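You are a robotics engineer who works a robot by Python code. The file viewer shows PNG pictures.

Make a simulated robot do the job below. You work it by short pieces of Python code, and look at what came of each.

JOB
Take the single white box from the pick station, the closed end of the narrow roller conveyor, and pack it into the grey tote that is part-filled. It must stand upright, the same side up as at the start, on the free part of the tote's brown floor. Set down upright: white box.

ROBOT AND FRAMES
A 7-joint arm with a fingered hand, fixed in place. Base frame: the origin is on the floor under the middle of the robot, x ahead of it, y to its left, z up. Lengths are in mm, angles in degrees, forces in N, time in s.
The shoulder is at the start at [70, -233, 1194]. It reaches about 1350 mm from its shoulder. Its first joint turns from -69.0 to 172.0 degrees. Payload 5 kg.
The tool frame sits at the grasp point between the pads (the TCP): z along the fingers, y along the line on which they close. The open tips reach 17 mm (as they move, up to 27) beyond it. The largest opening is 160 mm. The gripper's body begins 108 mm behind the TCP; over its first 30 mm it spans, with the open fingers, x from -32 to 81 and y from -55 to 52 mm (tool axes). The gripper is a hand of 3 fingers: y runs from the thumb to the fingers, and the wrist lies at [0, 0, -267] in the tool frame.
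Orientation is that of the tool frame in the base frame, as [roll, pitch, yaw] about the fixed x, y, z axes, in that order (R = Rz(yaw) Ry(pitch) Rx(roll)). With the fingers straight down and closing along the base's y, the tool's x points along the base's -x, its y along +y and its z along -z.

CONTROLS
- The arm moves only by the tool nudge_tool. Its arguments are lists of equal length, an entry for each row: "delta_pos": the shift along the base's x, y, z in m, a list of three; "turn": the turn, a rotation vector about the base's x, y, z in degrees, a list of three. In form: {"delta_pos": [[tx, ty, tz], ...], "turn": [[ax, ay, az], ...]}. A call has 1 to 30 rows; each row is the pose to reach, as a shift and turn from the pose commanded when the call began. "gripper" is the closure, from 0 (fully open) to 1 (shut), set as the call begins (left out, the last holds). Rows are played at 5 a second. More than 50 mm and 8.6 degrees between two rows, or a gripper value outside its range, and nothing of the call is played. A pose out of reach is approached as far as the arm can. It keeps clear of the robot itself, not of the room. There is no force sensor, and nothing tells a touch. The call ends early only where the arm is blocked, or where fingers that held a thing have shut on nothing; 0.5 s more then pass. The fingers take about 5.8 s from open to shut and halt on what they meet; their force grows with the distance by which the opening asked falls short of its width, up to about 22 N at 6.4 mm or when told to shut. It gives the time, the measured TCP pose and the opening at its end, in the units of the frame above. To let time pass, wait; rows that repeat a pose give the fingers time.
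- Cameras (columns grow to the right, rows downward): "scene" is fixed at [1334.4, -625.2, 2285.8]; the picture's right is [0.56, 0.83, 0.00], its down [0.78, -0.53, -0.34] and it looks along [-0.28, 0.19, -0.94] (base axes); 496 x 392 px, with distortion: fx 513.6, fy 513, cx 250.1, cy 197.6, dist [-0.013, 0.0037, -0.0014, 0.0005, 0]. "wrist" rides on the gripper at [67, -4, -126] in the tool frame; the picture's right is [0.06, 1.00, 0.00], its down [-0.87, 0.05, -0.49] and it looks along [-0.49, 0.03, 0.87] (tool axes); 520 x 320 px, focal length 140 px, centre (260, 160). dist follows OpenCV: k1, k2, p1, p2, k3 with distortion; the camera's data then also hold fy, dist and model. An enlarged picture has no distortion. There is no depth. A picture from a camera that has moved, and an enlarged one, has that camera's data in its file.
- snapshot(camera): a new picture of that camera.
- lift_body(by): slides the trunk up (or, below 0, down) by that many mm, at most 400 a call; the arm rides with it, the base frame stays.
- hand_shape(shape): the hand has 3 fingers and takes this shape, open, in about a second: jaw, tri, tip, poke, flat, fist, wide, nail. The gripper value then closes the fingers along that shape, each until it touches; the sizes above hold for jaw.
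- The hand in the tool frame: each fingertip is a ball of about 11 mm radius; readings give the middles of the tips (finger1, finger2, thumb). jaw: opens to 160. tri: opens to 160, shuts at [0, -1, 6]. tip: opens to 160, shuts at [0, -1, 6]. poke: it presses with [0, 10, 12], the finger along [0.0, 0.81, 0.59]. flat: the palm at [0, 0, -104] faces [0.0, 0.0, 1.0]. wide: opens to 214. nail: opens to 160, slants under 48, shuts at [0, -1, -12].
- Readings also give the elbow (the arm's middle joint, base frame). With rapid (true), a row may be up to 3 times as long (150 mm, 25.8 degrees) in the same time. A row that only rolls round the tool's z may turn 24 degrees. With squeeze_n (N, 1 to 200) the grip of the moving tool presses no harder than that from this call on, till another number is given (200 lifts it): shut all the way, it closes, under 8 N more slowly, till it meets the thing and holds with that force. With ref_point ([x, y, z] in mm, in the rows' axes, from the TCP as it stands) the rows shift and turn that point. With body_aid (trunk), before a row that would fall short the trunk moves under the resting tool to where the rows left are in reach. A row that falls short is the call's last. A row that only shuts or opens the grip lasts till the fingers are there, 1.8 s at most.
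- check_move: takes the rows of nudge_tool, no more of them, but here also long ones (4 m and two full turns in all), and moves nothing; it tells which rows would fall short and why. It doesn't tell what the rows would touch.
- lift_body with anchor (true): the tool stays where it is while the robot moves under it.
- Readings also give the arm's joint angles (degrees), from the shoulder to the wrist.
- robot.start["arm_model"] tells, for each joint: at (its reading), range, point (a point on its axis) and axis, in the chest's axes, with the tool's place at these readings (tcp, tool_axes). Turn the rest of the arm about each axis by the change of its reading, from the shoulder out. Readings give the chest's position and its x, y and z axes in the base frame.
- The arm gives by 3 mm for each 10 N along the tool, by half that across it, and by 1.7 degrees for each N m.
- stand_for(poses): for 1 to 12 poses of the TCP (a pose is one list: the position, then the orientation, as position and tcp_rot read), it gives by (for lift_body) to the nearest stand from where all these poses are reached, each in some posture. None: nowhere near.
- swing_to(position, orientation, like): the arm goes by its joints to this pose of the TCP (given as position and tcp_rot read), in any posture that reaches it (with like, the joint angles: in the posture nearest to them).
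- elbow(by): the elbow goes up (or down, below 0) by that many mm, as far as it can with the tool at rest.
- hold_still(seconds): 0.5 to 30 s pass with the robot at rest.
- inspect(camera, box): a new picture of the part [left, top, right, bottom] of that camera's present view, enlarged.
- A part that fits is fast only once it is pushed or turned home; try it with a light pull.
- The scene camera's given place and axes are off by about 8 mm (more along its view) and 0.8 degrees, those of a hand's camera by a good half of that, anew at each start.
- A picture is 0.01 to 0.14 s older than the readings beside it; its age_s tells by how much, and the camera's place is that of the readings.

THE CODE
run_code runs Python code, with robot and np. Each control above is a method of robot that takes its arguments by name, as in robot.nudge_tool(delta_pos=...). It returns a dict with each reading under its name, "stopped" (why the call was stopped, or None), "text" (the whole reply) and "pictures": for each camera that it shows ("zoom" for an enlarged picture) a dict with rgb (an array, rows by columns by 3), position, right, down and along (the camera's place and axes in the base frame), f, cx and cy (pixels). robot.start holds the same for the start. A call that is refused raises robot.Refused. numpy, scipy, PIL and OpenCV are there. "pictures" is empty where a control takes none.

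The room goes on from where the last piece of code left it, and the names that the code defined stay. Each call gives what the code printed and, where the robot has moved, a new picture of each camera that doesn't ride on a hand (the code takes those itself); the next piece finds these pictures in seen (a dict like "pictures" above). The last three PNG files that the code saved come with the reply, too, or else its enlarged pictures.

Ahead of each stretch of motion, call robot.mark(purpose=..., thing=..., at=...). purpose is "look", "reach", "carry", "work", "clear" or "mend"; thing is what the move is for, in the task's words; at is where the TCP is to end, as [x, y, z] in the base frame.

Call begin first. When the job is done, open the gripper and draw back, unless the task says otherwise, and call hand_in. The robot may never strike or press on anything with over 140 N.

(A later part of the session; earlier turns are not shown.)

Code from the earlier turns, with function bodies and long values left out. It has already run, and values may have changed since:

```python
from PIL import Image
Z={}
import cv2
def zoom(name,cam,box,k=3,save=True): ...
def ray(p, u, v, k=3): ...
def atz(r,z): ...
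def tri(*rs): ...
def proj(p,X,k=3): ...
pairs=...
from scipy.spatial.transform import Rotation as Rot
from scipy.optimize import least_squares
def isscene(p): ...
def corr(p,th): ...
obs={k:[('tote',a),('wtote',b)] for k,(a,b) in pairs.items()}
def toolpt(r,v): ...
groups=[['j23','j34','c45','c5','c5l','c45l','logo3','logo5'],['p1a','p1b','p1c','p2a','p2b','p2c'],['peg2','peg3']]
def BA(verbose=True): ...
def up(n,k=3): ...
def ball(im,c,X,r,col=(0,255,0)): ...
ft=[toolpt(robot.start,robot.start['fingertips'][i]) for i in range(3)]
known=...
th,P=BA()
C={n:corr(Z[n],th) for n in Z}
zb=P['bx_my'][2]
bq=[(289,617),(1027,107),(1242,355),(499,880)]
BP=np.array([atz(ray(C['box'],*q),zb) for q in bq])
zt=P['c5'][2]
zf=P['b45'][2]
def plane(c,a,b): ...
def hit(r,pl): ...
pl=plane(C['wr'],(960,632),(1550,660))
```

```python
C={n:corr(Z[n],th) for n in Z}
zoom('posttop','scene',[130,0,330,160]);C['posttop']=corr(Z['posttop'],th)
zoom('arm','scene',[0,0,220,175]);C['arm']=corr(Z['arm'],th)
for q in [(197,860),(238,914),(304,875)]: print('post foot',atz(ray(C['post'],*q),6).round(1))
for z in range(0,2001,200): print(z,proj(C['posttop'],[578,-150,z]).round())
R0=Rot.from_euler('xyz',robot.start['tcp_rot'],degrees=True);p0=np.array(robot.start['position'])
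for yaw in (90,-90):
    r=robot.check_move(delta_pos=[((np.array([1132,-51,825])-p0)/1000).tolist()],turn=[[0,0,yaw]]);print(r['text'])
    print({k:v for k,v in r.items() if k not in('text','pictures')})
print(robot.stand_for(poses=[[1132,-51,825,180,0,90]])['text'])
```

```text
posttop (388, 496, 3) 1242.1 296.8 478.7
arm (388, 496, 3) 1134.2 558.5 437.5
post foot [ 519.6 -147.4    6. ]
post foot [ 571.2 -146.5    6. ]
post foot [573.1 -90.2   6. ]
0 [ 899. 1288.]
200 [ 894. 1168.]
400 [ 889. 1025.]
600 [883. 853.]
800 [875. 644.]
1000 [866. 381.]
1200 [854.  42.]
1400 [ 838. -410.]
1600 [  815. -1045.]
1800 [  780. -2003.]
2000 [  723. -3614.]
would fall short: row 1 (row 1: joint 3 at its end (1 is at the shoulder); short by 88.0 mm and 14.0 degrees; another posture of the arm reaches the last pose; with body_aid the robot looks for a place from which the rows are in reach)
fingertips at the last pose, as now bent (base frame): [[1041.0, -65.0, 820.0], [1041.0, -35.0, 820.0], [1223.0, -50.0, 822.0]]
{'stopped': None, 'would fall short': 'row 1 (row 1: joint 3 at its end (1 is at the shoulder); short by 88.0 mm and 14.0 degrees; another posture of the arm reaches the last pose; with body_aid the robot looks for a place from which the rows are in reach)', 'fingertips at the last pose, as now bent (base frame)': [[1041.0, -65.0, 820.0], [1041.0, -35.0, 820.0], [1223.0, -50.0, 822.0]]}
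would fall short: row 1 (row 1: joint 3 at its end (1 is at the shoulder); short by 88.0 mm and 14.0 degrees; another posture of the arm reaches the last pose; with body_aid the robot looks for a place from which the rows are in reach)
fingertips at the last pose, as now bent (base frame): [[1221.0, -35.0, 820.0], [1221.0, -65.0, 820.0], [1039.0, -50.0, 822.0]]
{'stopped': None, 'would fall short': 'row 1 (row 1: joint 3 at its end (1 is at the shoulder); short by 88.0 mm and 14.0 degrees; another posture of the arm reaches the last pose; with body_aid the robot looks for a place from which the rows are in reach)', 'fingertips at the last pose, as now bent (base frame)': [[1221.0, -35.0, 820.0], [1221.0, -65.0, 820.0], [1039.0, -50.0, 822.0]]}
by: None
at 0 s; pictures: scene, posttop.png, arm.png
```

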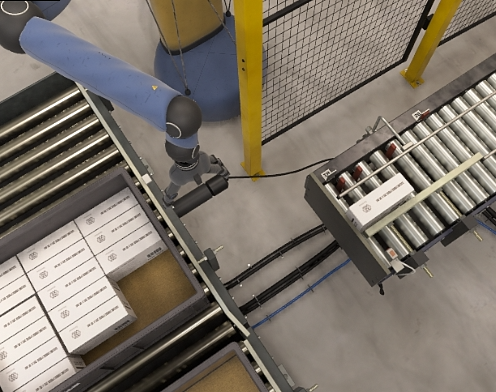

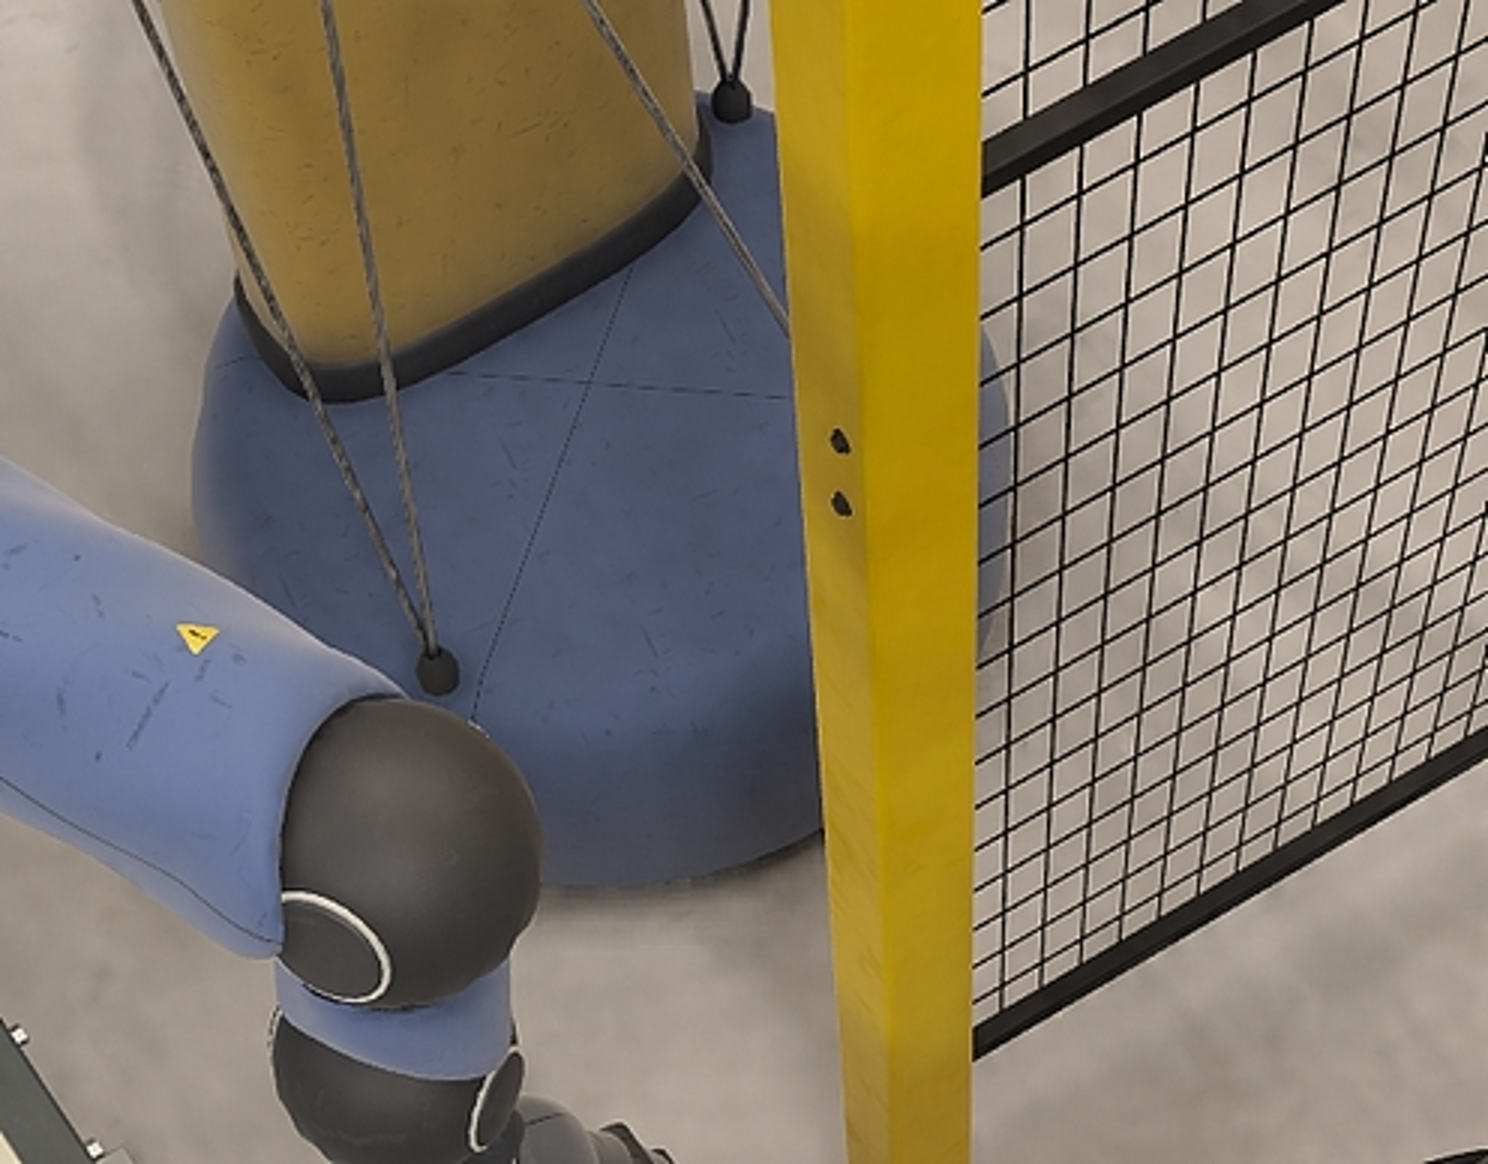

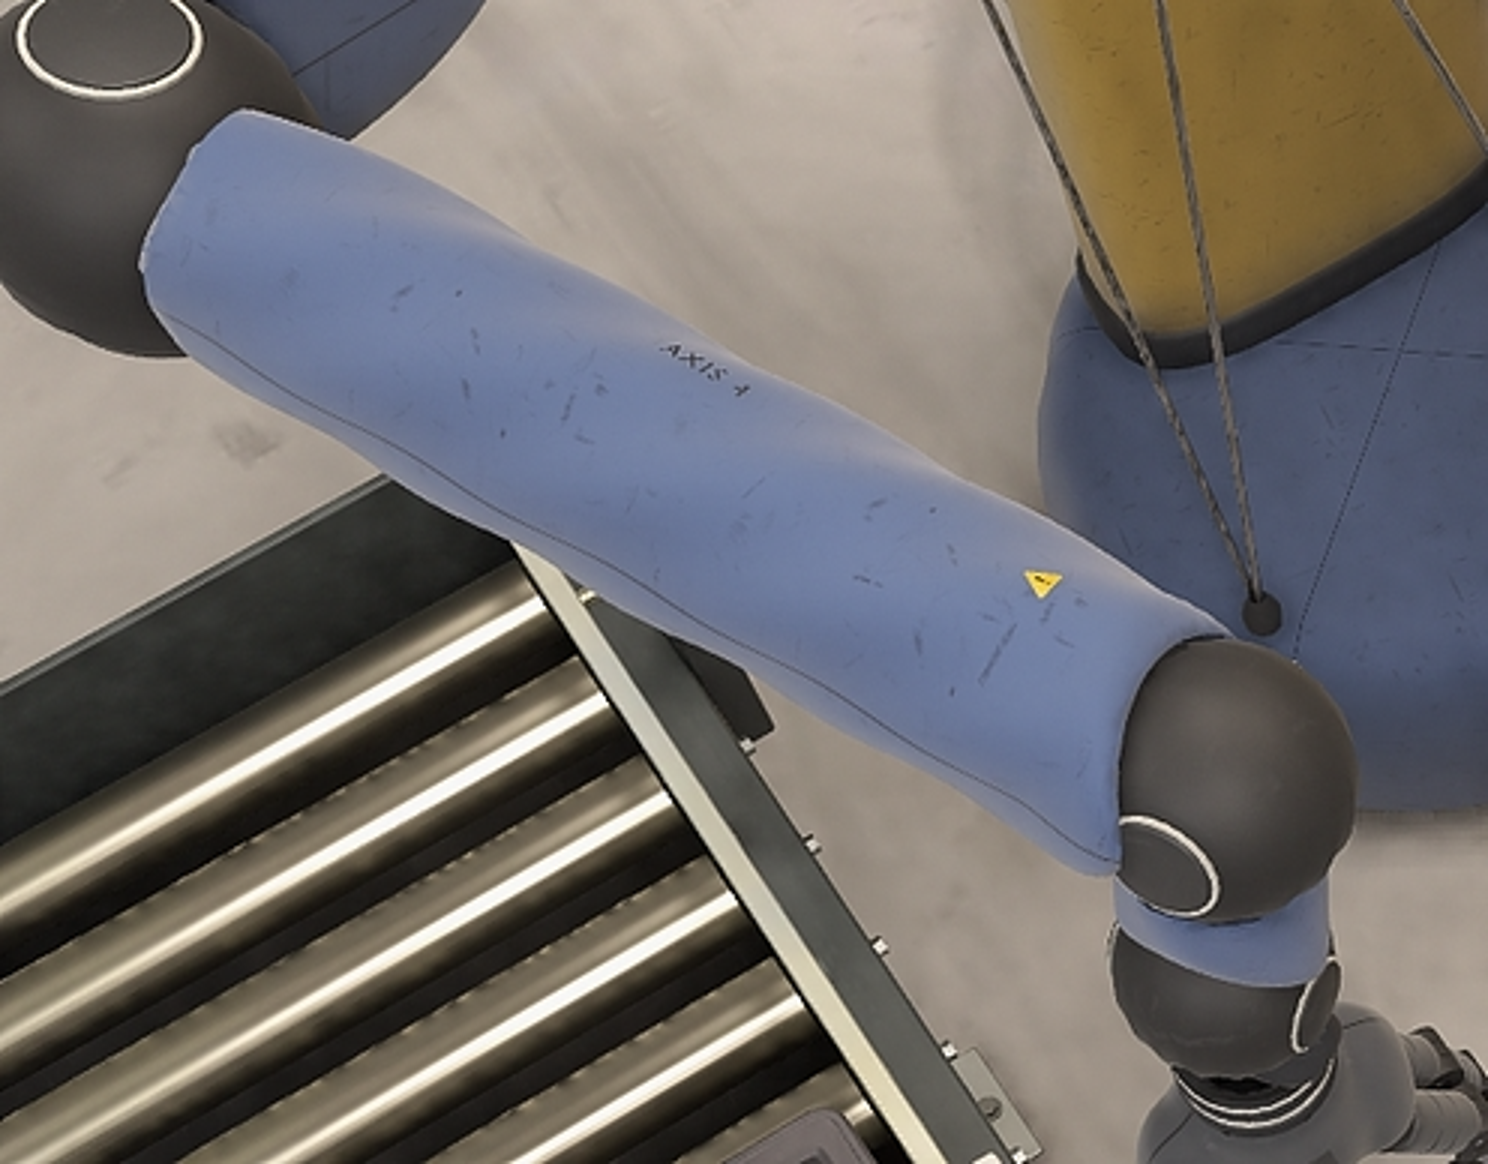

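```python
am=robot.start['arm_model'];q0=np.array(am['at']);rng=np.array(am['range'])
AP=np.array(am['point']);AX=np.array(am['axis']);AX/=np.linalg.norm(AX,axis=1)[:,None]
cp0=np.array(robot.start['chest position']);CR=np.array(robot.start['chest axes']).T
TA=np.array(am['tool_axes']).T;u,_,vt=np.linalg.svd(TA);TA=u@vt
def rod(a,t):
    K=np.array([[0,-a[2],a[1]],[a[2],0,-a[0]],[-a[1],a[0],0]]);return np.eye(3)+np.sin(t)*K+(1-np.cos(t))*K@K
def fk(q,h=0):
    R=CR.copy();t=cp0+[0,0,h];pts=[];axs=[]
    for i in range(7):
        pts.append(R@AP[i]+t);axs.append(R@AX[i])
        Ri=rod(AX[i],np.radians(q[i]-q0[i]))
        t=t+R@(AP[i]-Ri@AP[i]);R=R@Ri
    return R@np.array(am['tcp'])+t,R@TA,np.array(pts),np.array(axs)
p,R,pts,_=fk(q0);print(p,R.round(3),pts.round())
def postd(pts):
    d=1e9
    for a,b in ((pts[1],pts[3]),(pts[3],pts[4])):
        X=a+np.linspace(0,1,40)[:,None]*(b-a)
        dx=np.maximum(np.maximum(516-X[:,0],X[:,0]-577),0);dy=-150-X[:,1]
        dd=np.where(dy>0,np.hypot(dx,dy),dx+dy)
        d=min(d,dd.min())
    return d
from scipy.optimize import minimize
Rdown=np.diag([-1.,1,-1])
def Rgrasp(yaw,a,b):
    # a: fingers lean toward +y (wrist to -y); b: fingers lean toward +x (wrist to the robot)
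    return rod([1,0,0],np.radians(a))@rod([0,1,0],np.radians(-b))@rod([0,0,1],np.radians(yaw))@Rdown
def perr(x,pt,Rt):
    p,R,_,_=fk(x[:7],x[7]*5);return np.r_[(p-pt)/5,np.degrees(Rot.from_matrix(R@Rt.T).as_rotvec())]
def best(pt,Rt,n=6,m=2,hb=(-584,356)):
    out=None;rs=np.random.RandomState(0)
    for i in range(n):
        x0=np.r_[[100,15,-140,35,-50,40,0]+rs.randn(7)*[15,8,20,10,20,30,80],rs.randn()*20]
        bd=[(l+m,u-m) for l,u in rng]+[(hb[0]/5,hb[1]/5)]
        x0=np.clip(x0,[b[0] for b in bd],[b[1] for b in bd])
        s=minimize(lambda x:-postd(fk(x[:7],x[7]*5)[2])/5,x0,constraints={'type':'eq','fun':perr,'args':(pt,Rt)},bounds=bd,method='SLSQP',options={'maxiter':80})
        if np.abs(perr(s.x,pt,Rt)).max()<0.1 and (out is None or s.fun<out.fun): out=s
    return None if out is None else (round(-out.fun*5),out.x[:7].round().tolist(),round(out.x[7]*5))
import time;t=time.time()
for a in (0,15,25):
    for b in (0,8,15,22):
        print(a,b,best(np.array([1132,-51,822]),Rgrasp(90,a,b),n=3))
print(time.time()-t)
```

```text
[ 822.73885 -485.85651  950.2692 ] [[-1.     0.001  0.004]
 [ 0.001  1.    -0.004]
 [-0.004 -0.004 -1.   ]] [[  70. -146. 1194.]
 [  70. -234. 1194.]
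 [ 167. -364. 1239.]
 [ 425. -646. 1340.]
 [ 808. -463. 1308.]
 [ 822. -485. 1217.]
 [ 822. -485. 1162.]]
0 0 None
0 8 None
0 15 (44, [99.0, -2.0, -131.0, 35.0, -59.0, 28.0, -44.0], -31)
0 22 (112, [89.0, 7.0, -87.0, 40.0, -72.0, -14.0, -60.0], -31)
15 0 None
15 8 (75, [103.0, 1.0, -145.0, 37.0, -34.0, 52.0, -25.0], -54)
15 15 (122, [98.0, 8.0, -117.0, 41.0, -56.0, 27.0, -44.0], -50)
15 22 (168, [92.0, 15.0, -95.0, 49.0, -62.0, 3.0, -51.0], -58)
25 0 None
25 8 (119, [105.0, 7.0, -141.0, 42.0, -26.0, 54.0, -19.0], -98)
25 15 (160, [99.0, 13.0, -115.0, 46.0, -48.0, 32.0, -39.0], -80)
25 22 (199, [94.0, 19.0, -98.0, 54.0, -54.0, 13.0, -45.0], -88)
6.122978925704956
at 0 s; pictures: none, as the robot has not moved
```

```python
off=p0-fk(q0)[0]
def jac(q,h=0):
    p,R,pts,axs=fk(q,h)
    return p+off,R,pts,np.vstack([np.cross(axs,p-pts).T/300,axs.T])
def ik(pt,Rt,q,h=0,fix=None,it=60):
    q=np.array(q,float)
    for _ in range(it):
        p,R,pts,J=jac(q,h);e=np.r_[(pt-p)/300,Rot.from_matrix(Rt@R.T).as_rotvec()]
        if np.abs(e).max()<1e-4: return q,True
        free=np.ones(7,bool)
        if fix is not None: free[fix]=False
        for _ in range(3):
            Jf=J*free;dq=np.degrees(Jf.T@np.linalg.solve(Jf@Jf.T+1e-4*np.eye(6),e))
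            bad=((q<=rng[:,0]+1e-6)&(dq<0))|((q>=rng[:,1]-1e-6)&(dq>0))
            if not bad.any():break
            free&=~bad
        dq*=min(1,10/np.abs(dq).max());q=np.clip(q+dq,rng[:,0],rng[:,1])
    return q,False
def manifold(pt,Rt,h=0,qs=[105,7,-141,42,-26,54,-19]):
    out=[];q=np.array(qs,float)
    for q3 in range(-147,-60,6):
        q[2]=q3;q2,ok=ik(pt,Rt,q,h,fix=2,it=30)
        if ok: q=q2;out.append((q3,round(postd(fk(q,h)[2])),round(q[3]),round(q[4])))
    return out
for a,b in [(20,12),(25,8),(25,12),(30,6),(30,8),(30,10),(35,4),(35,6),(35,8),(40,4)]:
    for z in (822,920):
        m=manifold(np.array([1132,-55,z]),Rgrasp(90,a,b))
        print(a,b,z,m)
```

```text
20 12 822 [(-147, 113, 48, -19), (-141, 119, 47, -27), (-135, 123, 45, -34), (-129, 124, 43, -41), (-123, 124, 41, -47), (-117, 123, 38, -53), (-111, 120, 35, -58), (-105, 116, 33, -62), (-99, 111, 30, -66), (-93, 105, 27, -69), (-87, 99, 24, -71), (-81, 94, 22, -73), (-75, 88, 19, -74), (-69, 84, 17, -75), (-63, 82, 15, -76)]
20 12 920 [(-147, 116, 50, -21), (-141, 122, 48, -29), (-135, 125, 46, -37), (-129, 126, 44, -45), (-123, 125, 41, -51), (-117, 123, 39, -57), (-111, 119, 36, -63), (-105, 114, 33, -67), (-99, 108, 29, -71), (-93, 102, 26, -74), (-87, 95, 23, -76), (-81, 88, 20, -78), (-75, 81, 17, -80), (-69, 75, 15, -81), (-63, 71, 12, -81)]
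25 8 822 [(-147, 117, 43, -14), (-141, 120, 41, -23), (-135, 120, 39, -32), (-129, 116, 36, -40), (-123, 110, 32, -48), (-117, 97, 27, -56)]
25 8 920 [(-147, 121, 45, -15), (-141, 123, 44, -25), (-135, 122, 41, -35), (-129, 118, 38, -45), (-123, 110, 33, -53), (-117, 94, 27, -62)]
25 12 822 [(-147, 129, 49, -12), (-141, 136, 48, -20), (-135, 140, 47, -28), (-129, 142, 45, -35), (-123, 143, 43, -41), (-117, 142, 41, -47), (-111, 140, 38, -53), (-105, 136, 36, -58), (-99, 131, 33, -62), (-93, 126, 30, -65), (-87, 120, 28, -69), (-81, 114, 25, -71), (-75, 109, 22, -73), (-69, 104, 20, -74), (-63, 100, 18, -75)]
25 12 920 [(-147, 134, 51, -14), (-141, 140, 50, -22), (-135, 144, 48, -31), (-129, 146, 47, -38), (-123, 146, 44, -45), (-117, 144, 42, -52), (-111, 141, 39, -58), (-105, 137, 36, -63), (-99, 132, 33, -67), (-93, 126, 31, -71), (-87, 120, 28, -74), (-81, 114, 25, -76), (-75, 108, 22, -78), (-69, 103, 20, -79), (-63, 98, 18, -81)]
30 6 822 [(-147, 125, 40, -6), (-141, 127, 39, -17), (-135, 125, 37, -27), (-129, 120, 33, -37), (-123, 107, 28, -47)]
30 6 920 [(-147, 131, 43, -8), (-141, 133, 42, -19), (-135, 131, 39, -30), (-129, 124, 36, -41), (-123, 109, 30, -52)]
30 8 822 [(-147, 132, 43, -6), (-141, 136, 43, -15), (-135, 137, 41, -24), (-129, 136, 39, -33), (-123, 131, 36, -41), (-117, 123, 32, -49), (-111, 108, 26, -57)]
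30 8 920 [(-147, 138, 46, -7), (-141, 141, 45, -17), (-135, 143, 43, -27), (-129, 141, 41, -37), (-123, 135, 37, -46), (-117, 126, 33, -54), (-111, 110, 27, -62)]
30 10 822 [(-147, 138, 46, -6), (-141, 143, 46, -14), (-135, 147, 45, -23), (-129, 148, 43, -31), (-123, 147, 41, -38), (-117, 144, 38, -45), (-111, 139, 35, -52), (-105, 131, 31, -57), (-99, 121, 27, -62), (-93, 107, 22, -67)]
30 10 920 [(-147, 144, 49, -7), (-141, 149, 48, -16), (-135, 152, 47, -25), (-129, 153, 45, -34), (-123, 152, 43, -42), (-117, 148, 40, -49), (-111, 142, 36, -56), (-105, 134, 33, -62), (-99, 124, 28, -67), (-93, 111, 23, -72), (-87, 86, 15, -76)]
35 4 822 [(-147, 131, 36, 3), (-141, 132, 36, -9), (-135, 129, 34, -21), (-129, 120, 30, -32)]
35 4 920 [(-147, 139, 40, 2), (-141, 140, 39, -11), (-135, 138, 37, -23), (-129, 128, 33, -36), (-123, 92, 21, -54)]
35 6 822 [(-147, 138, 40, 2), (-141, 142, 40, -8), (-135, 142, 38, -18), (-129, 139, 36, -29), (-123, 131, 32, -39), (-117, 113, 26, -49)]
35 6 920 [(-147, 146, 43, 1), (-141, 149, 43, -10), (-135, 149, 42, -21), (-129, 146, 39, -32), (-123, 138, 35, -42), (-117, 120, 28, -54)]
35 8 822 [(-147, 145, 43, 2), (-141, 150, 43, -7), (-135, 152, 42, -17), (-129, 152, 40, -26), (-123, 149, 38, -35), (-117, 143, 35, -43), (-111, 132, 30, -51), (-105, 113, 23, -59)]
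35 8 920 [(-147, 152, 46, 1), (-141, 157, 46, -9), (-135, 159, 45, -19), (-129, 159, 43, -29), (-123, 156, 40, -38), (-117, 149, 37, -47), (-111, 139, 32, -55), (-105, 121, 26, -63)]
40 4 822 [(-147, 141, 35, 13), (-141, 145, 36, 1), (-135, 145, 35, -11), (-129, 140, 32, -23), (-123, 126, 27, -36)]
40 4 920 [(-147, 151, 39, 12), (-141, 155, 40, -1), (-135, 155, 39, -13), (-129, 150, 37, -26), (-123, 138, 32, -39)]
at 0 s; pictures: none, as the robot has not moved
```

```python
cmdp=p0.copy();cmdR=R0.as_matrix()
def ease(n):
    t=np.arange(1,n+1)/n;return t*t*(3-2*t)
def line(pa,Ra,pb,Rb,n):
    rv=Rot.from_matrix(Rb@Ra.T).as_rotvec()
    return [(pa+s*(np.array(pb)-pa),Rot.from_rotvec(s*rv).as_matrix()@Ra) for s in ease(n)]
def rows(poses):
    return dict(delta_pos=[((p-cmdp)/1000).tolist() for p,R in poses],turn=[np.degrees(Rot.from_matrix(R@cmdR.T).as_rotvec()).tolist() for p,R in poses])
def steps(poses):
    pp=[(cmdp,cmdR)]+poses
    return max(np.linalg.norm(a[0]-b[0]) for a,b in zip(pp,pp[1:])),max(np.degrees(Rot.from_matrix(a[1]@b[1].T).magnitude()) for a,b in zip(pp,pp[1:]))
def play(poses,**kw):
    global cmdp,cmdR,last
    r=robot.nudge_tool(**rows(poses),**kw);cmdp,cmdR=poses[-1][0].copy(),poses[-1][1].copy();last=r
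    print(r['text']);print('stopped',r['stopped'],'err',(np.array(r['position'])-cmdp).round(1),np.degrees(Rot.from_matrix(Rot.from_euler('xyz',r['tcp_rot'],degrees=True).as_matrix()@cmdR.T).as_rotvec()).round(2))
    return r
# lean across the box applied last, so that the closing line stays square to the box seen from above
def Rg(a,b,yaw=0.7): return rod([0,0,1],np.radians(yaw))@rod([0,1,0],np.radians(-b))@rod([1,0,0],np.radians(a))@rod([0,0,1],np.pi/2)@Rdown
RG=Rg(30,7.5);pG=np.array([1131.5,-54,824]);pPre=pG-RG[:,2]*95
print(pPre,RG.round(3))
path=line(cmdp,cmdR,pPre,RG,18);print(steps(path))
full=path+line(pPre,RG,pG,RG,5)+line(pG,RG,pG+[-10,-10,120],RG,4)
print(robot.check_move(**rows(full))['text'])
q=q0.copy()
for p,R in full[::2]:
    q,ok=ik(p,R,q);m=manifold(p,R,qs=q)
    print(p.round(),q.round(),ok,round(postd(fk(q)[2])),min(x[1] for x in m) if m else None)
```

```text
[1121.34240413 -101.62764982  905.56856146] [[ 0.076 -0.991  0.107]
 [-0.865 -0.012  0.501]
 [-0.496 -0.131 -0.859]]
(np.float64(40.55115151229106), np.float64(8.025852843478946))
every row is in reach
fingertips at the last pose, as now bent (base frame): [[1033.0, -74.0, 921.0], [1031.0, -48.0, 936.0], [1212.0, -59.0, 954.0]]
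[ 830. -486.  943.] [ 115.   50. -117.   85.  -84.   16.   31.] True 381 356
[ 849. -461.  941.] [ 114.   49. -116.   85.  -81.   16.   27.] True 371 345
[ 883. -417.  936.] [ 112.   46. -115.   84.  -76.   17.   20.] True 355 327
[ 926. -359.  931.] [ 110.   43. -114.   81.  -71.   18.    9.] True 339 308
[ 974. -296.  925.] [ 108.   38. -114.   76.  -64.   21.   -4.] True 324 288
[1022. -232.  918.] [ 106.   32. -114.   68.  -59.   27.  -18.] True 291 259
[1066. -175.  913.] [ 104.   25. -116.   58.  -54.   35.  -31.] True 246 220
[1100. -130.  908.] [ 102.   18. -119.   47.  -51.   43.  -41.] True 197 165
[1119. -105.  906.] [ 100.   13. -123.   39.  -48.   50.  -46.] True 161 140
[1122.  -97.  897.] [  99.   12. -123.   37.  -47.   51.  -47.] True 152 119
[1128.  -71.  853.] [  96.    9. -123.   34.  -45.   51.  -46.] True 131 114
[1132.  -54.  824.] [  94.    7. -124.   31.  -44.   51.  -45.] True 114 112
[1126.  -59.  884.] [  98.    9. -123.   35.  -47.   51.  -45.] True 129 115
[1122.  -64.  944.] [ 102.   10. -123.   37.  -50.   52.  -45.] True 137 97
at 0 s; pictures: scene
```

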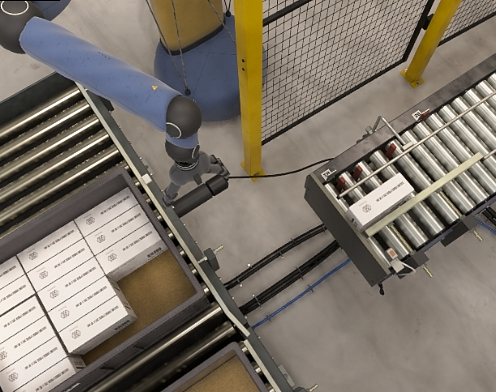

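```python
robot.mark(purpose='reach',thing='white box',at=pG.tolist())
r=play(path,gripper=0.35)
w=robot.snapshot(camera='wrist');Z['w1']=w['pictures']['wrist']
Image.fromarray(up('w1')).save('w1.png')
zoom('s1','scene',[300,140,440,260])
zoom('w1z','wrist',[160,30,360,200])
r1=r
```

```text
clock: 4.1
position: [1122.2, -102.1, 907.9]
tcp_rot: [-171.6, 29.8, -85.1]
grip_width: 102.8
shape: jaw
fingertips: [[14.7, 61.9, 6.5], [-15.6, 61.8, 6.2], [0.3, -63.1, 4.5]]
joint angles: [100.7, 13.3, -124.3, 39.7, -45.8, 51.3, -44.7]
elbow: [616.6, -330.5, 1278.1]
joints allow a turn about the tool's z of: [240.0, -160.0]
trunk travel left (down, up): [-584.0, 356.0]
chest position: [7.6, -3.4, 1192.7]
chest axes: [[1.0, 0.0001, -0.0062], [-0.0001, 1.0, 0.0029], [0.0062, -0.0029, 1.0]]
stopped None err [ 0.9 -0.5  2.3] [0.06 0.22 0.01]
s1 (388, 496, 3) 1655.3 -139.0 185.7
w1z (320, 520, 3) 263.7 260.0 244.7
at 4 s; pictures: scene, w1.png, s1.png, w1z.png
```

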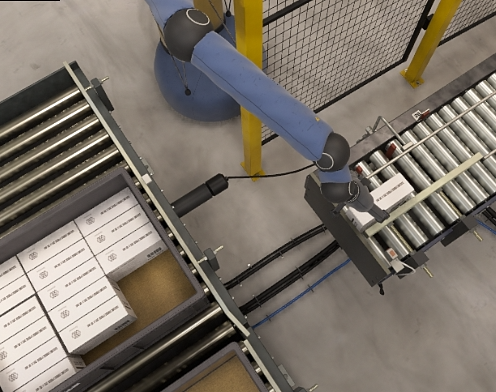

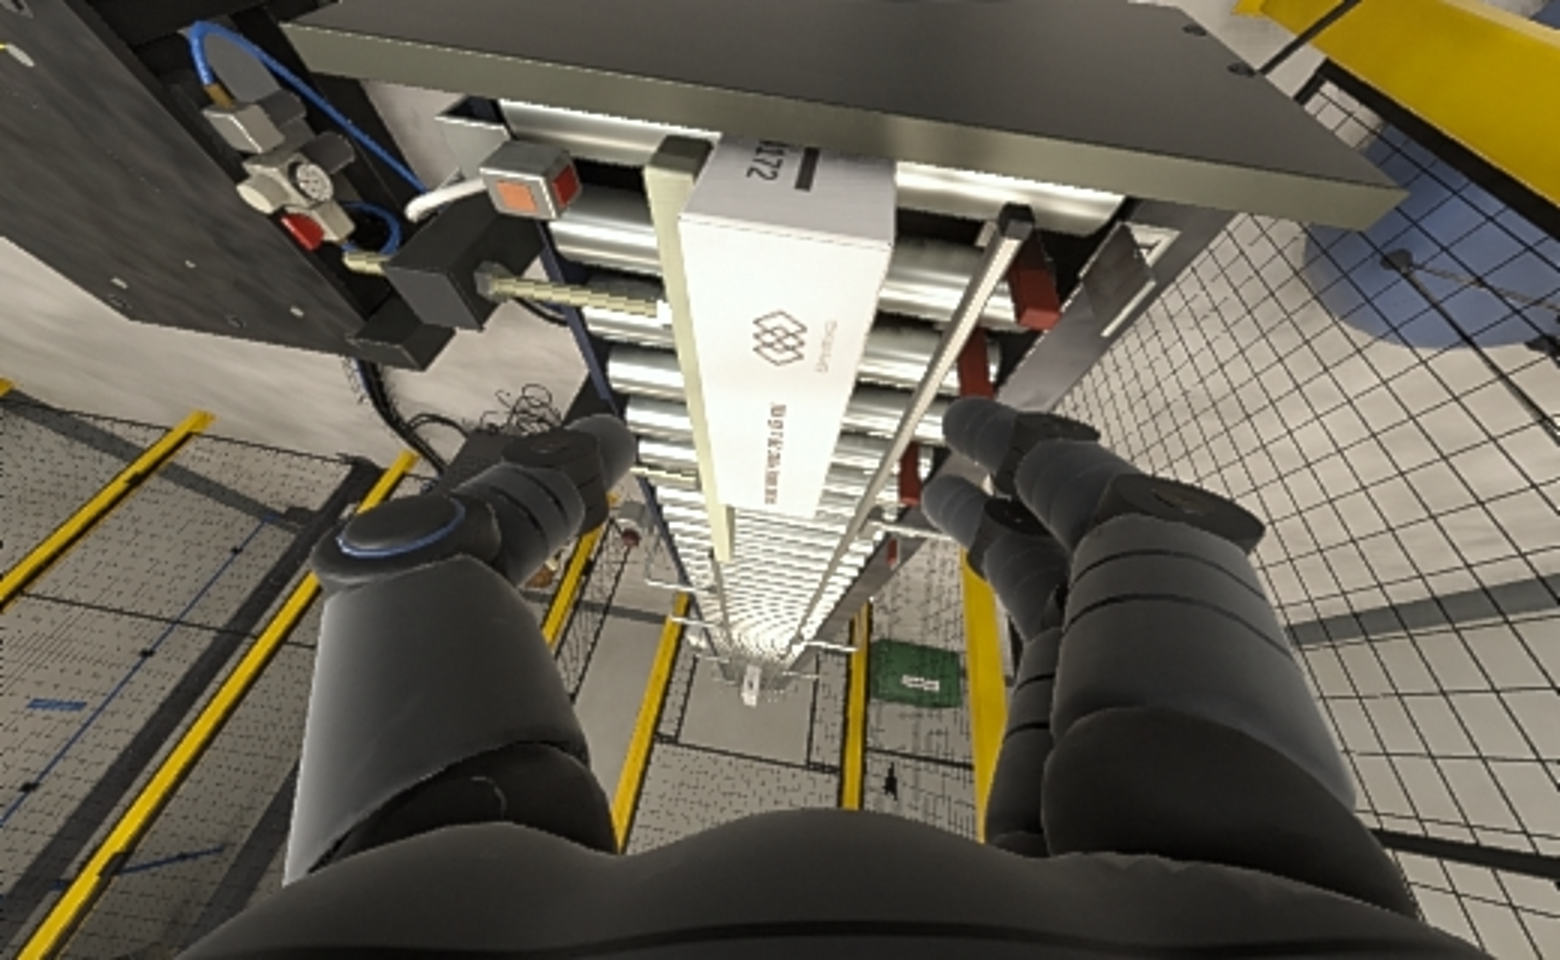

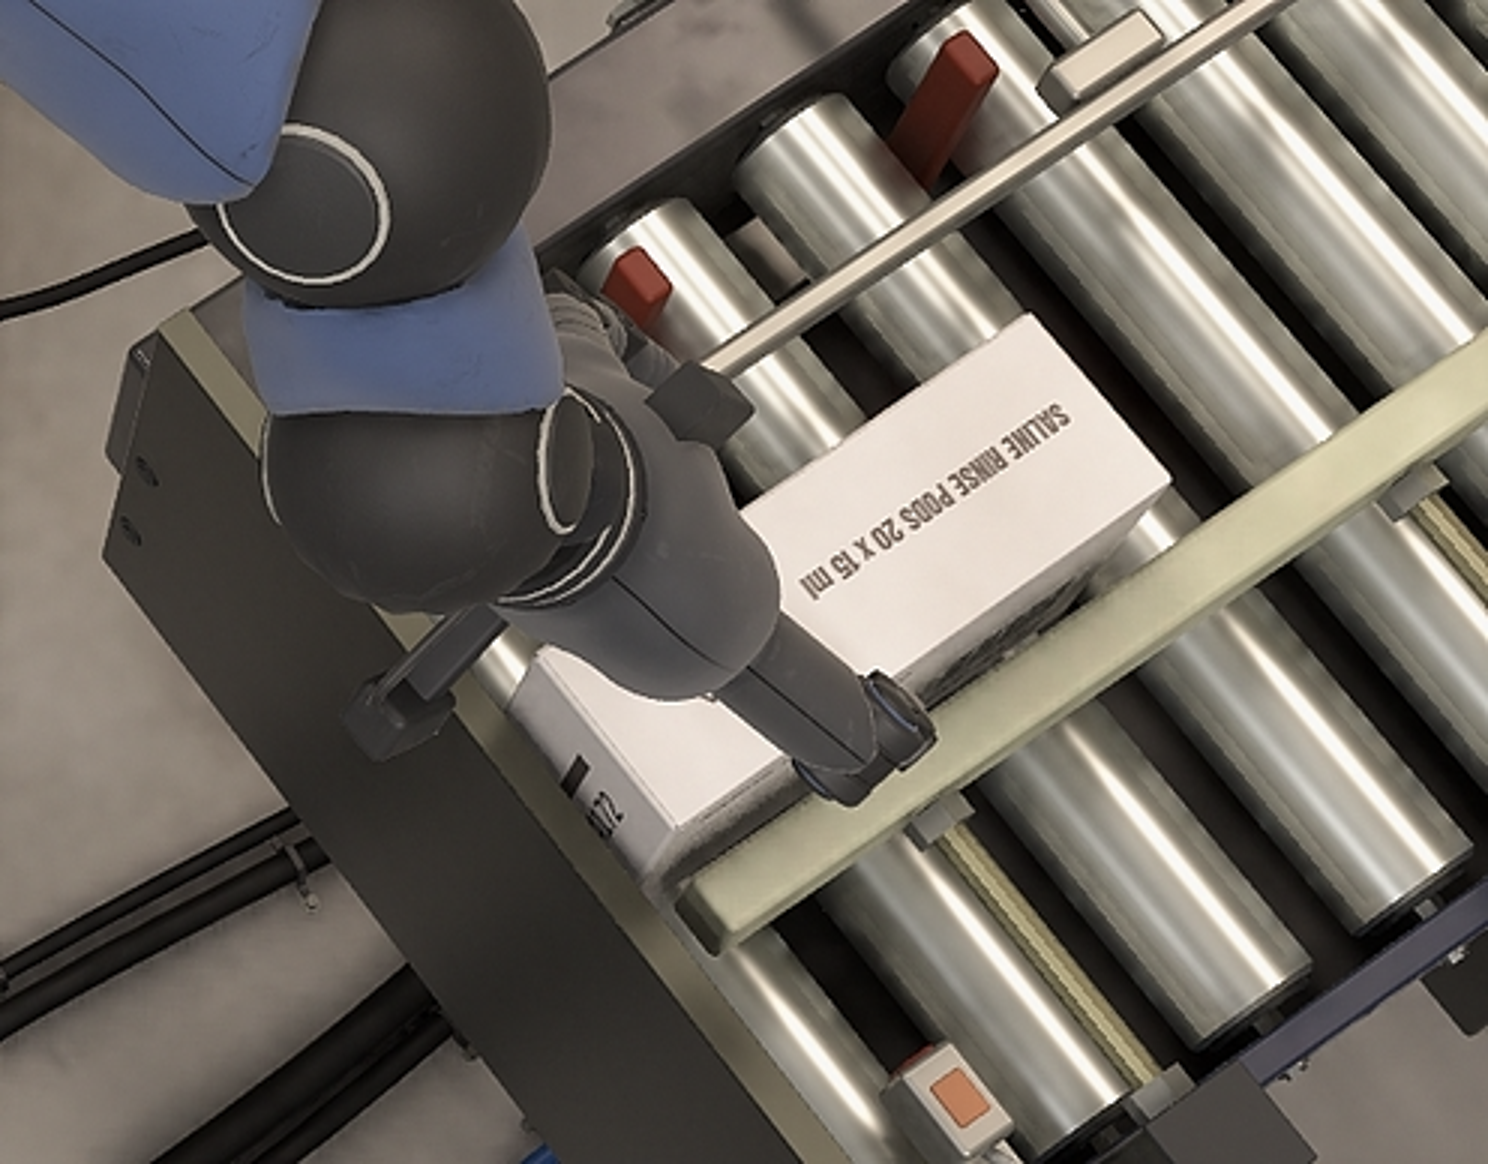

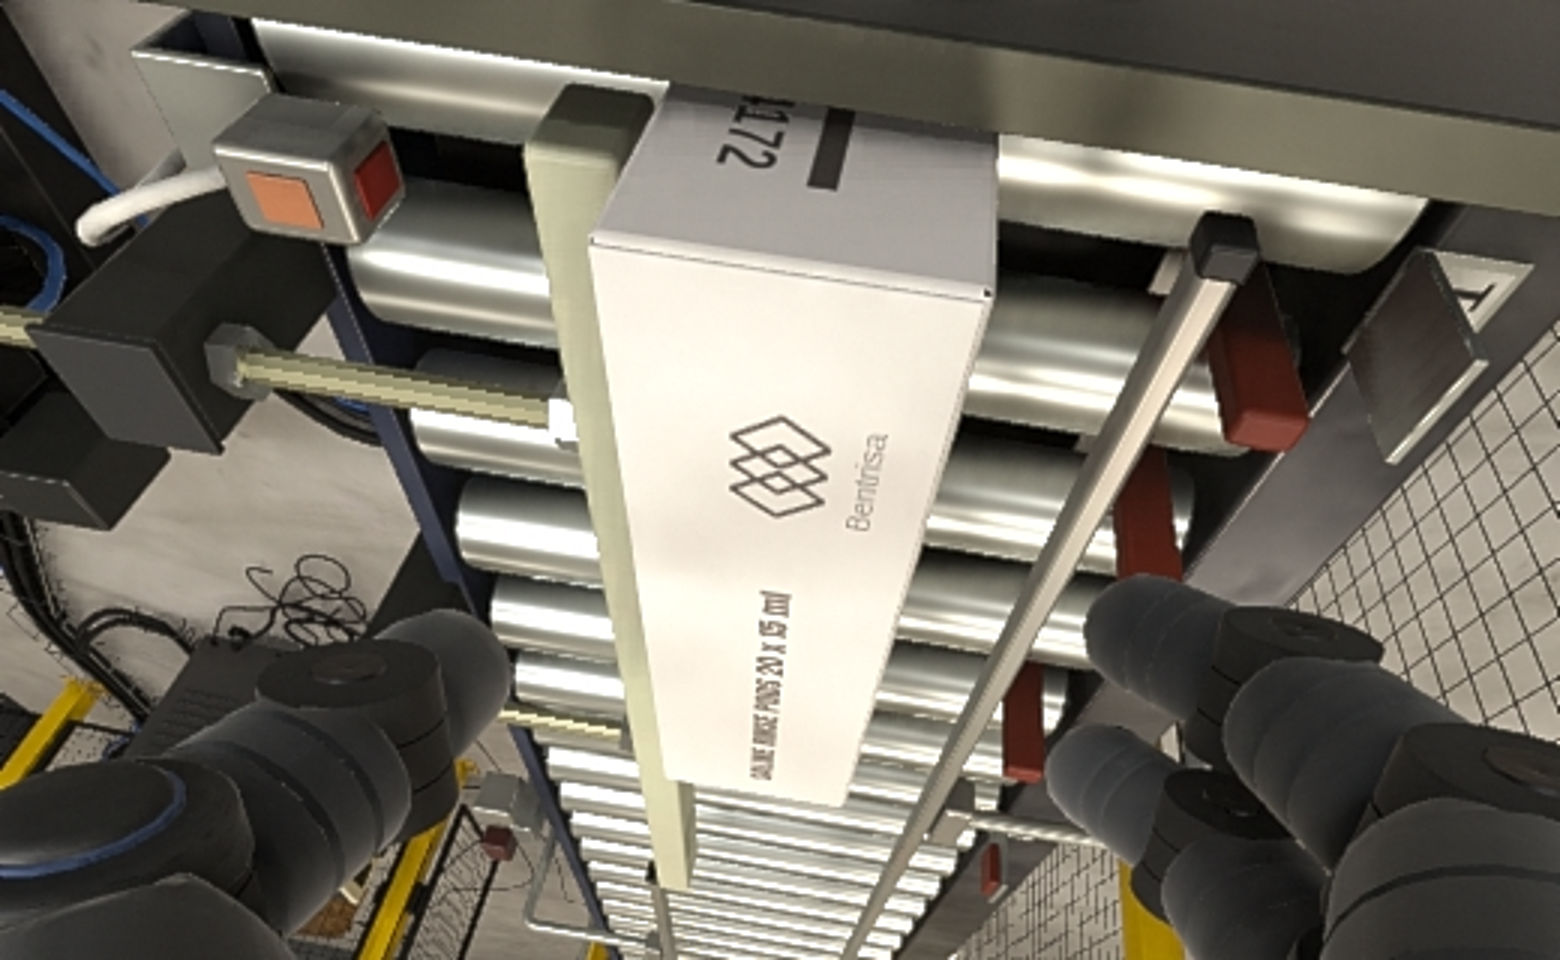

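```python
c=corr(Z['w1z'],th)
for X in BP: print(proj(c,X).round())
obs['bx_mm']=[('box',(289,617)),('w1z',(989,293))]
obs['bx_my'].append(('w1z',(843,806)))
obs['bx_py']=[('box',(1242,355)),('w1z',(666,778))]
obs['bx_pm']=[('box',(499,880)),('w1z',(591,240))]
obs['bx_logo']=[('box',(551,631)),('w1z',(780,469))]
obs['peg3'].append(('w1z',(1023,772)))
obs['peg1']=[('conv',(450,845)),('w1z',(1268,428))]
obs['sens']=[('s1',(961,1098)),('w1z',(285,201))]
groups.append(['bx_mm','bx_my','bx_py','bx_pm','bx_logo']);groups[2].append('peg1')
th,P=BA()
BP=np.array([P[k] for k in ['bx_mm','bx_my','bx_py','bx_pm']]);print(BP.mean(0),[round(np.linalg.norm(BP[i]-BP[(i+1)%4]),1) for i in range(4)])
zoom('elb','scene',[130,0,290,125])
```

```text
[993. 301.]
[844. 807.]
[668. 778.]
[591. 242.]
cost 13.56174764035977 th [-0.52 -0.88  0.15 -0.92  3.79  7.32  0.16  0.26  0.16 -2.76  2.17  1.3 ] sd [0.11 0.11 0.11 2.93 2.79 2.62 0.12 0.08 0.09 0.67 0.71 0.81]
j23 [ 779.5 -841.8  773.3] [1.3 1.5 1.6] [[2.5, 0.7], [-0.9, -0.3]]
j34 [ 848.3 -842.6  773.3] [1.3 1.4 1.6] [[-0.6, -1.2], [-0.1, 0.9]]
c45 [ 917.6 -843.7  773.5] [1.4 1.4 1.6] [[-0.2, -0.2], [0.0, 0.2]]
c5 [ 985.6 -844.4  773.9] [1.4 1.4 1.6] [[-2.5, -0.1], [1.7, 0.4]]
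c5l [  986.1 -1036.2   774.1] [1.7 1.8 1.6] [[-1.2, 0.4], [1.0, -0.6]]
c45l [  918.3 -1035.5   773.1] [1.7 1.8 1.6] [[1.5, 0.0], [-0.9, 0.2]]
logo3 [ 812.7 -800.4  773.7] [1.2 1.3 1.6] [[0.0, 0.5], [0.1, -0.3]]
logo5 [ 951.  -995.9  773.7] [1.6 1.7 1.6] [[0.9, 0.8], [-0.2, -0.8]]
b45 [ 917.7 -843.6  652.4] [1.5 1.6 2.2] [[-0.4, -0.1], [0.3, 0.2]]
p1a [ 491.7 -155.2    5.2] [2.5 2.  3.4] [[-0.4, -1.1], [-0.3, 0.9]]
p1b [ 604.5 -153.2    5.1] [2.4 2.  3.5] [[-0.7, 0.2], [0.9, 0.5]]
p1c [604.1 -86.4   5.2] [2.4 2.  3.5] [[0.7, -0.3], [-0.9, -0.4]]
p2a [533.2 794.6   5.1] [2.9 4.1 3.5] [[-0.7, -0.3], [0.4, 0.9]]
p2b [645.6 795.7   5.1] [2.8 4.  3.5] [[0.3, 0.9], [0.4, -0.6]]
p2c [645.7 864.    5.2] [2.9 4.2 3.5] [[0.3, 0.5], [0.1, -0.5]]
peg3 [1005.7  119.8  780.4] [0.8 1.2 1.4] [[-0.2, -0.9], [-0.7, 1.1], [0.1, 0.6]]
peg2 [1005.8  -16.1  780.8] [0.8 1.  1.4] [[0.4, -1.5], [-1.7, 0.2]]
bx_my [1098.8   43.7  853.3] [0.7 1.1 1.2] [[-0.3, 1.1], [1.9, -1.1], [-0.6, -0.5]]
stud [ 962.  -504.1  733.1] [1.1 0.8 1.9] [[0.0, -0.0], [-0.0, -0.0]]
bx_mm [1100.6 -148.2  853.1] [0.6 0.9 1.4] [[-0.8, 1.8], [0.5, 1.5]]
bx_py [1165.1   45.   853.5] [0.8 1.2 1.2] [[0.3, 0.2], [0.7, -0.6]]
bx_pm [1167.  -147.   853.2] [0.7 0.9 1.3] [[0.2, -1.3], [-0.7, -0.6]]
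bx_logo [1132.4 -106.5  853.4] [0.7 1.  1.3] [[0.3, -0.3], [0.0, -0.4]]
peg1 [1005.6  -84.6  780.6] [0.8 0.9 1.5] [[0.3, 0.0], [0.2, -0.1]]
sens [1275.2 -104.4  780.8] [1.  1.2 1.6] [[0.2, -0.2], [-0.0, -0.2]]
[1132.88816769  -51.59944221  853.28413774] [np.float64(191.9), np.float64(66.3), np.float64(192.0), np.float64(66.4)]
elb (388, 496, 3) 1589.9 372.5 612.8
at 4 s; pictures: elb.png
```

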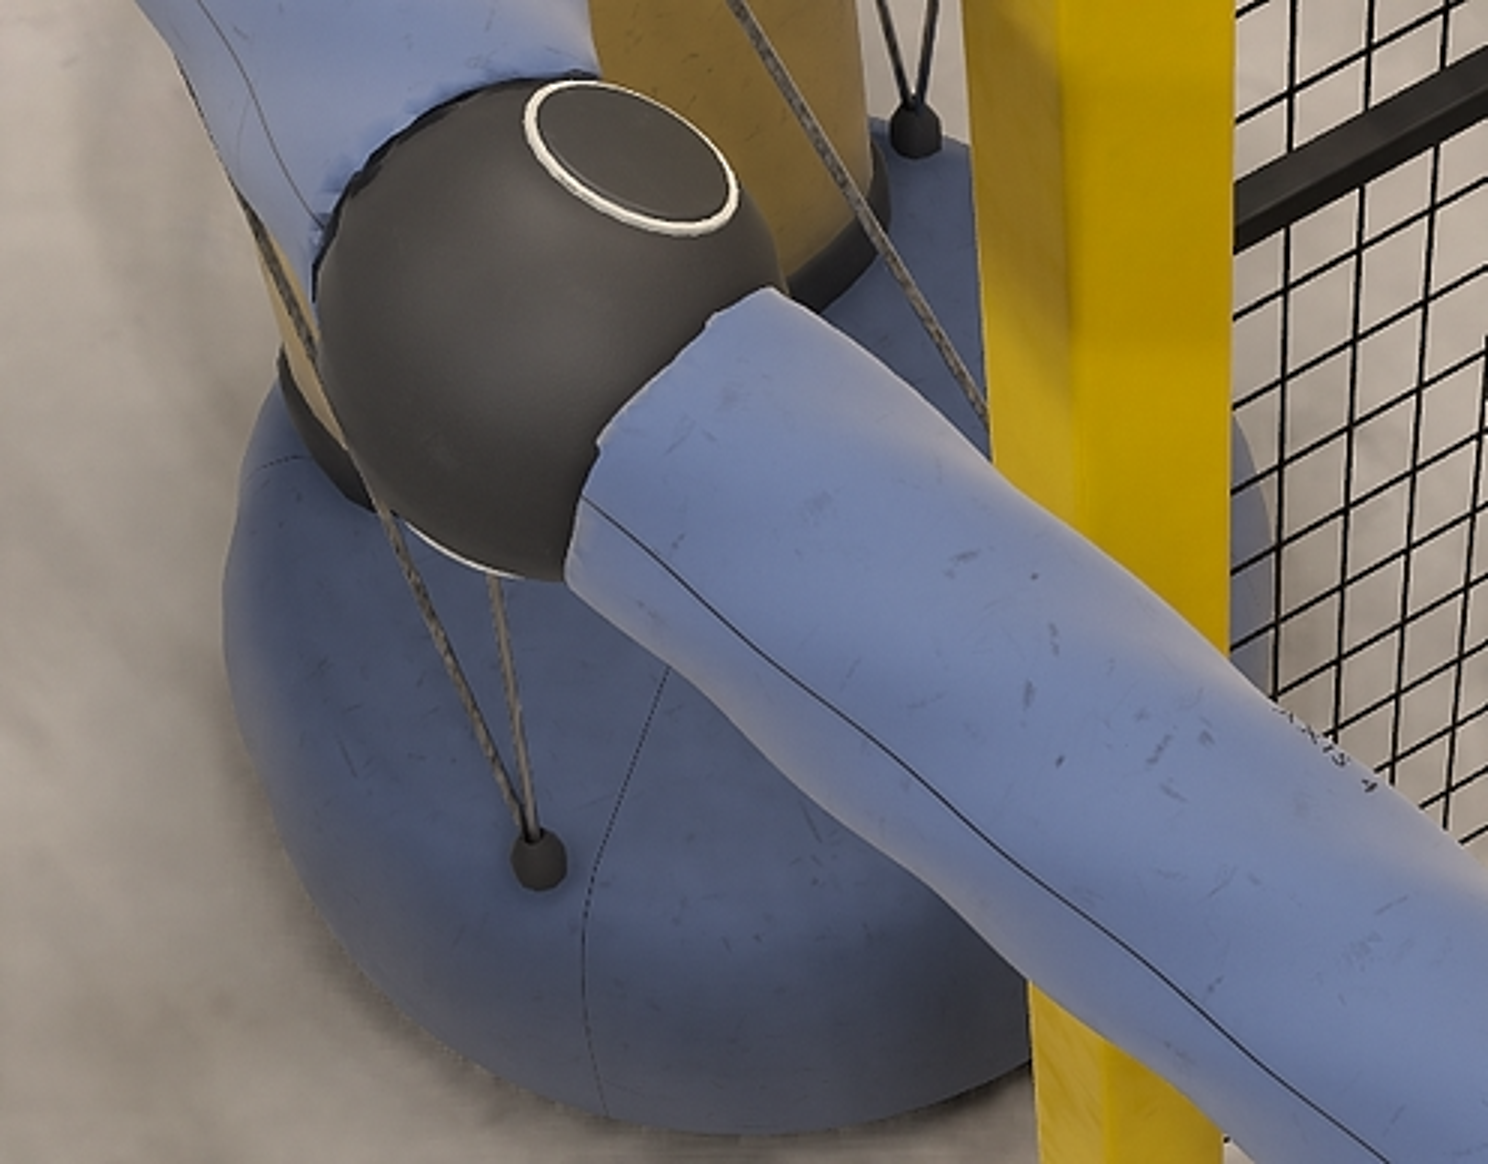

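```python
pG=np.array([1130.8,-54,821.5])
path=line(cmdp,cmdR,pG,RG,6)
ck=robot.check_move(**rows(path));print(ck['text'])
assert 'every row' in ck['text']
robot.mark(purpose='reach',thing='white box',at=pG.tolist())
r=play(path)
assert r['stopped'] is None and np.linalg.norm(np.array(r['position'])-pG)<6
r=play([(pG,RG)]*2,gripper=1.0)
r2=r
zoom('w2z','wrist',[130,0,390,200])
zoom('s2','scene',[300,140,440,260])
```

```text
every row is in reach
fingertips at the last pose, as now bent (base frame): [[1070.0, -64.0, 803.0], [1068.0, -38.0, 818.0], [1194.0, -50.0, 828.0]]
clock: 5.8
position: [1131.7, -54.9, 824.0]
tcp_rot: [-171.6, 29.7, -85.1]
grip_width: 102.8
shape: jaw
fingertips: [[14.7, 61.9, 6.5], [-15.6, 61.8, 6.2], [0.3, -63.1, 4.5]]
joint angles: [94.2, 7.9, -125.0, 32.4, -42.0, 51.0, -43.6]
elbow: [630.9, -278.3, 1214.9]
joints allow a turn about the tool's z of: [230.0, -160.0]
trunk travel left (down, up): [-584.0, 356.0]
chest position: [7.7, -3.0, 1192.7]
chest axes: [[1.0, -0.0001, -0.0063], [0.0001, 1.0, 0.0025], [0.0063, -0.0025, 1.0]]
stopped None err [ 0.9 -0.9  2.5] [-0.04  0.21  0.01]
clock: 9.1
position: [1129.9, -55.0, 823.6]
tcp_rot: [-171.6, 29.7, -85.2]
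grip_width: 62.4
shape: jaw
fingertips: [[15.8, 42.0, 6.3], [-15.8, 40.0, 5.7], [0.2, -43.2, 4.8]]
joint angles: [94.4, 8.5, -124.4, 33.8, -42.2, 50.0, -43.5]
elbow: [630.2, -288.2, 1214.9]
joints allow a turn about the tool's z of: [230.0, -160.0]
trunk travel left (down, up): [-584.0, 356.0]
chest position: [8.0, -3.2, 1192.6]
chest axes: [[1.0, 0.0, -0.0065], [0.0, 1.0, 0.0027], [0.0065, -0.0027, 1.0]]
stopped None err [-0.9 -1.   2.1] [-0.04  0.21 -0.09]
w2z (320, 520, 3) 224.1 260.0 256.0
s2 (388, 496, 3) 1655.3 -139.0 185.7
at 9 s; pictures: scene, w2z.png, s2.png
```

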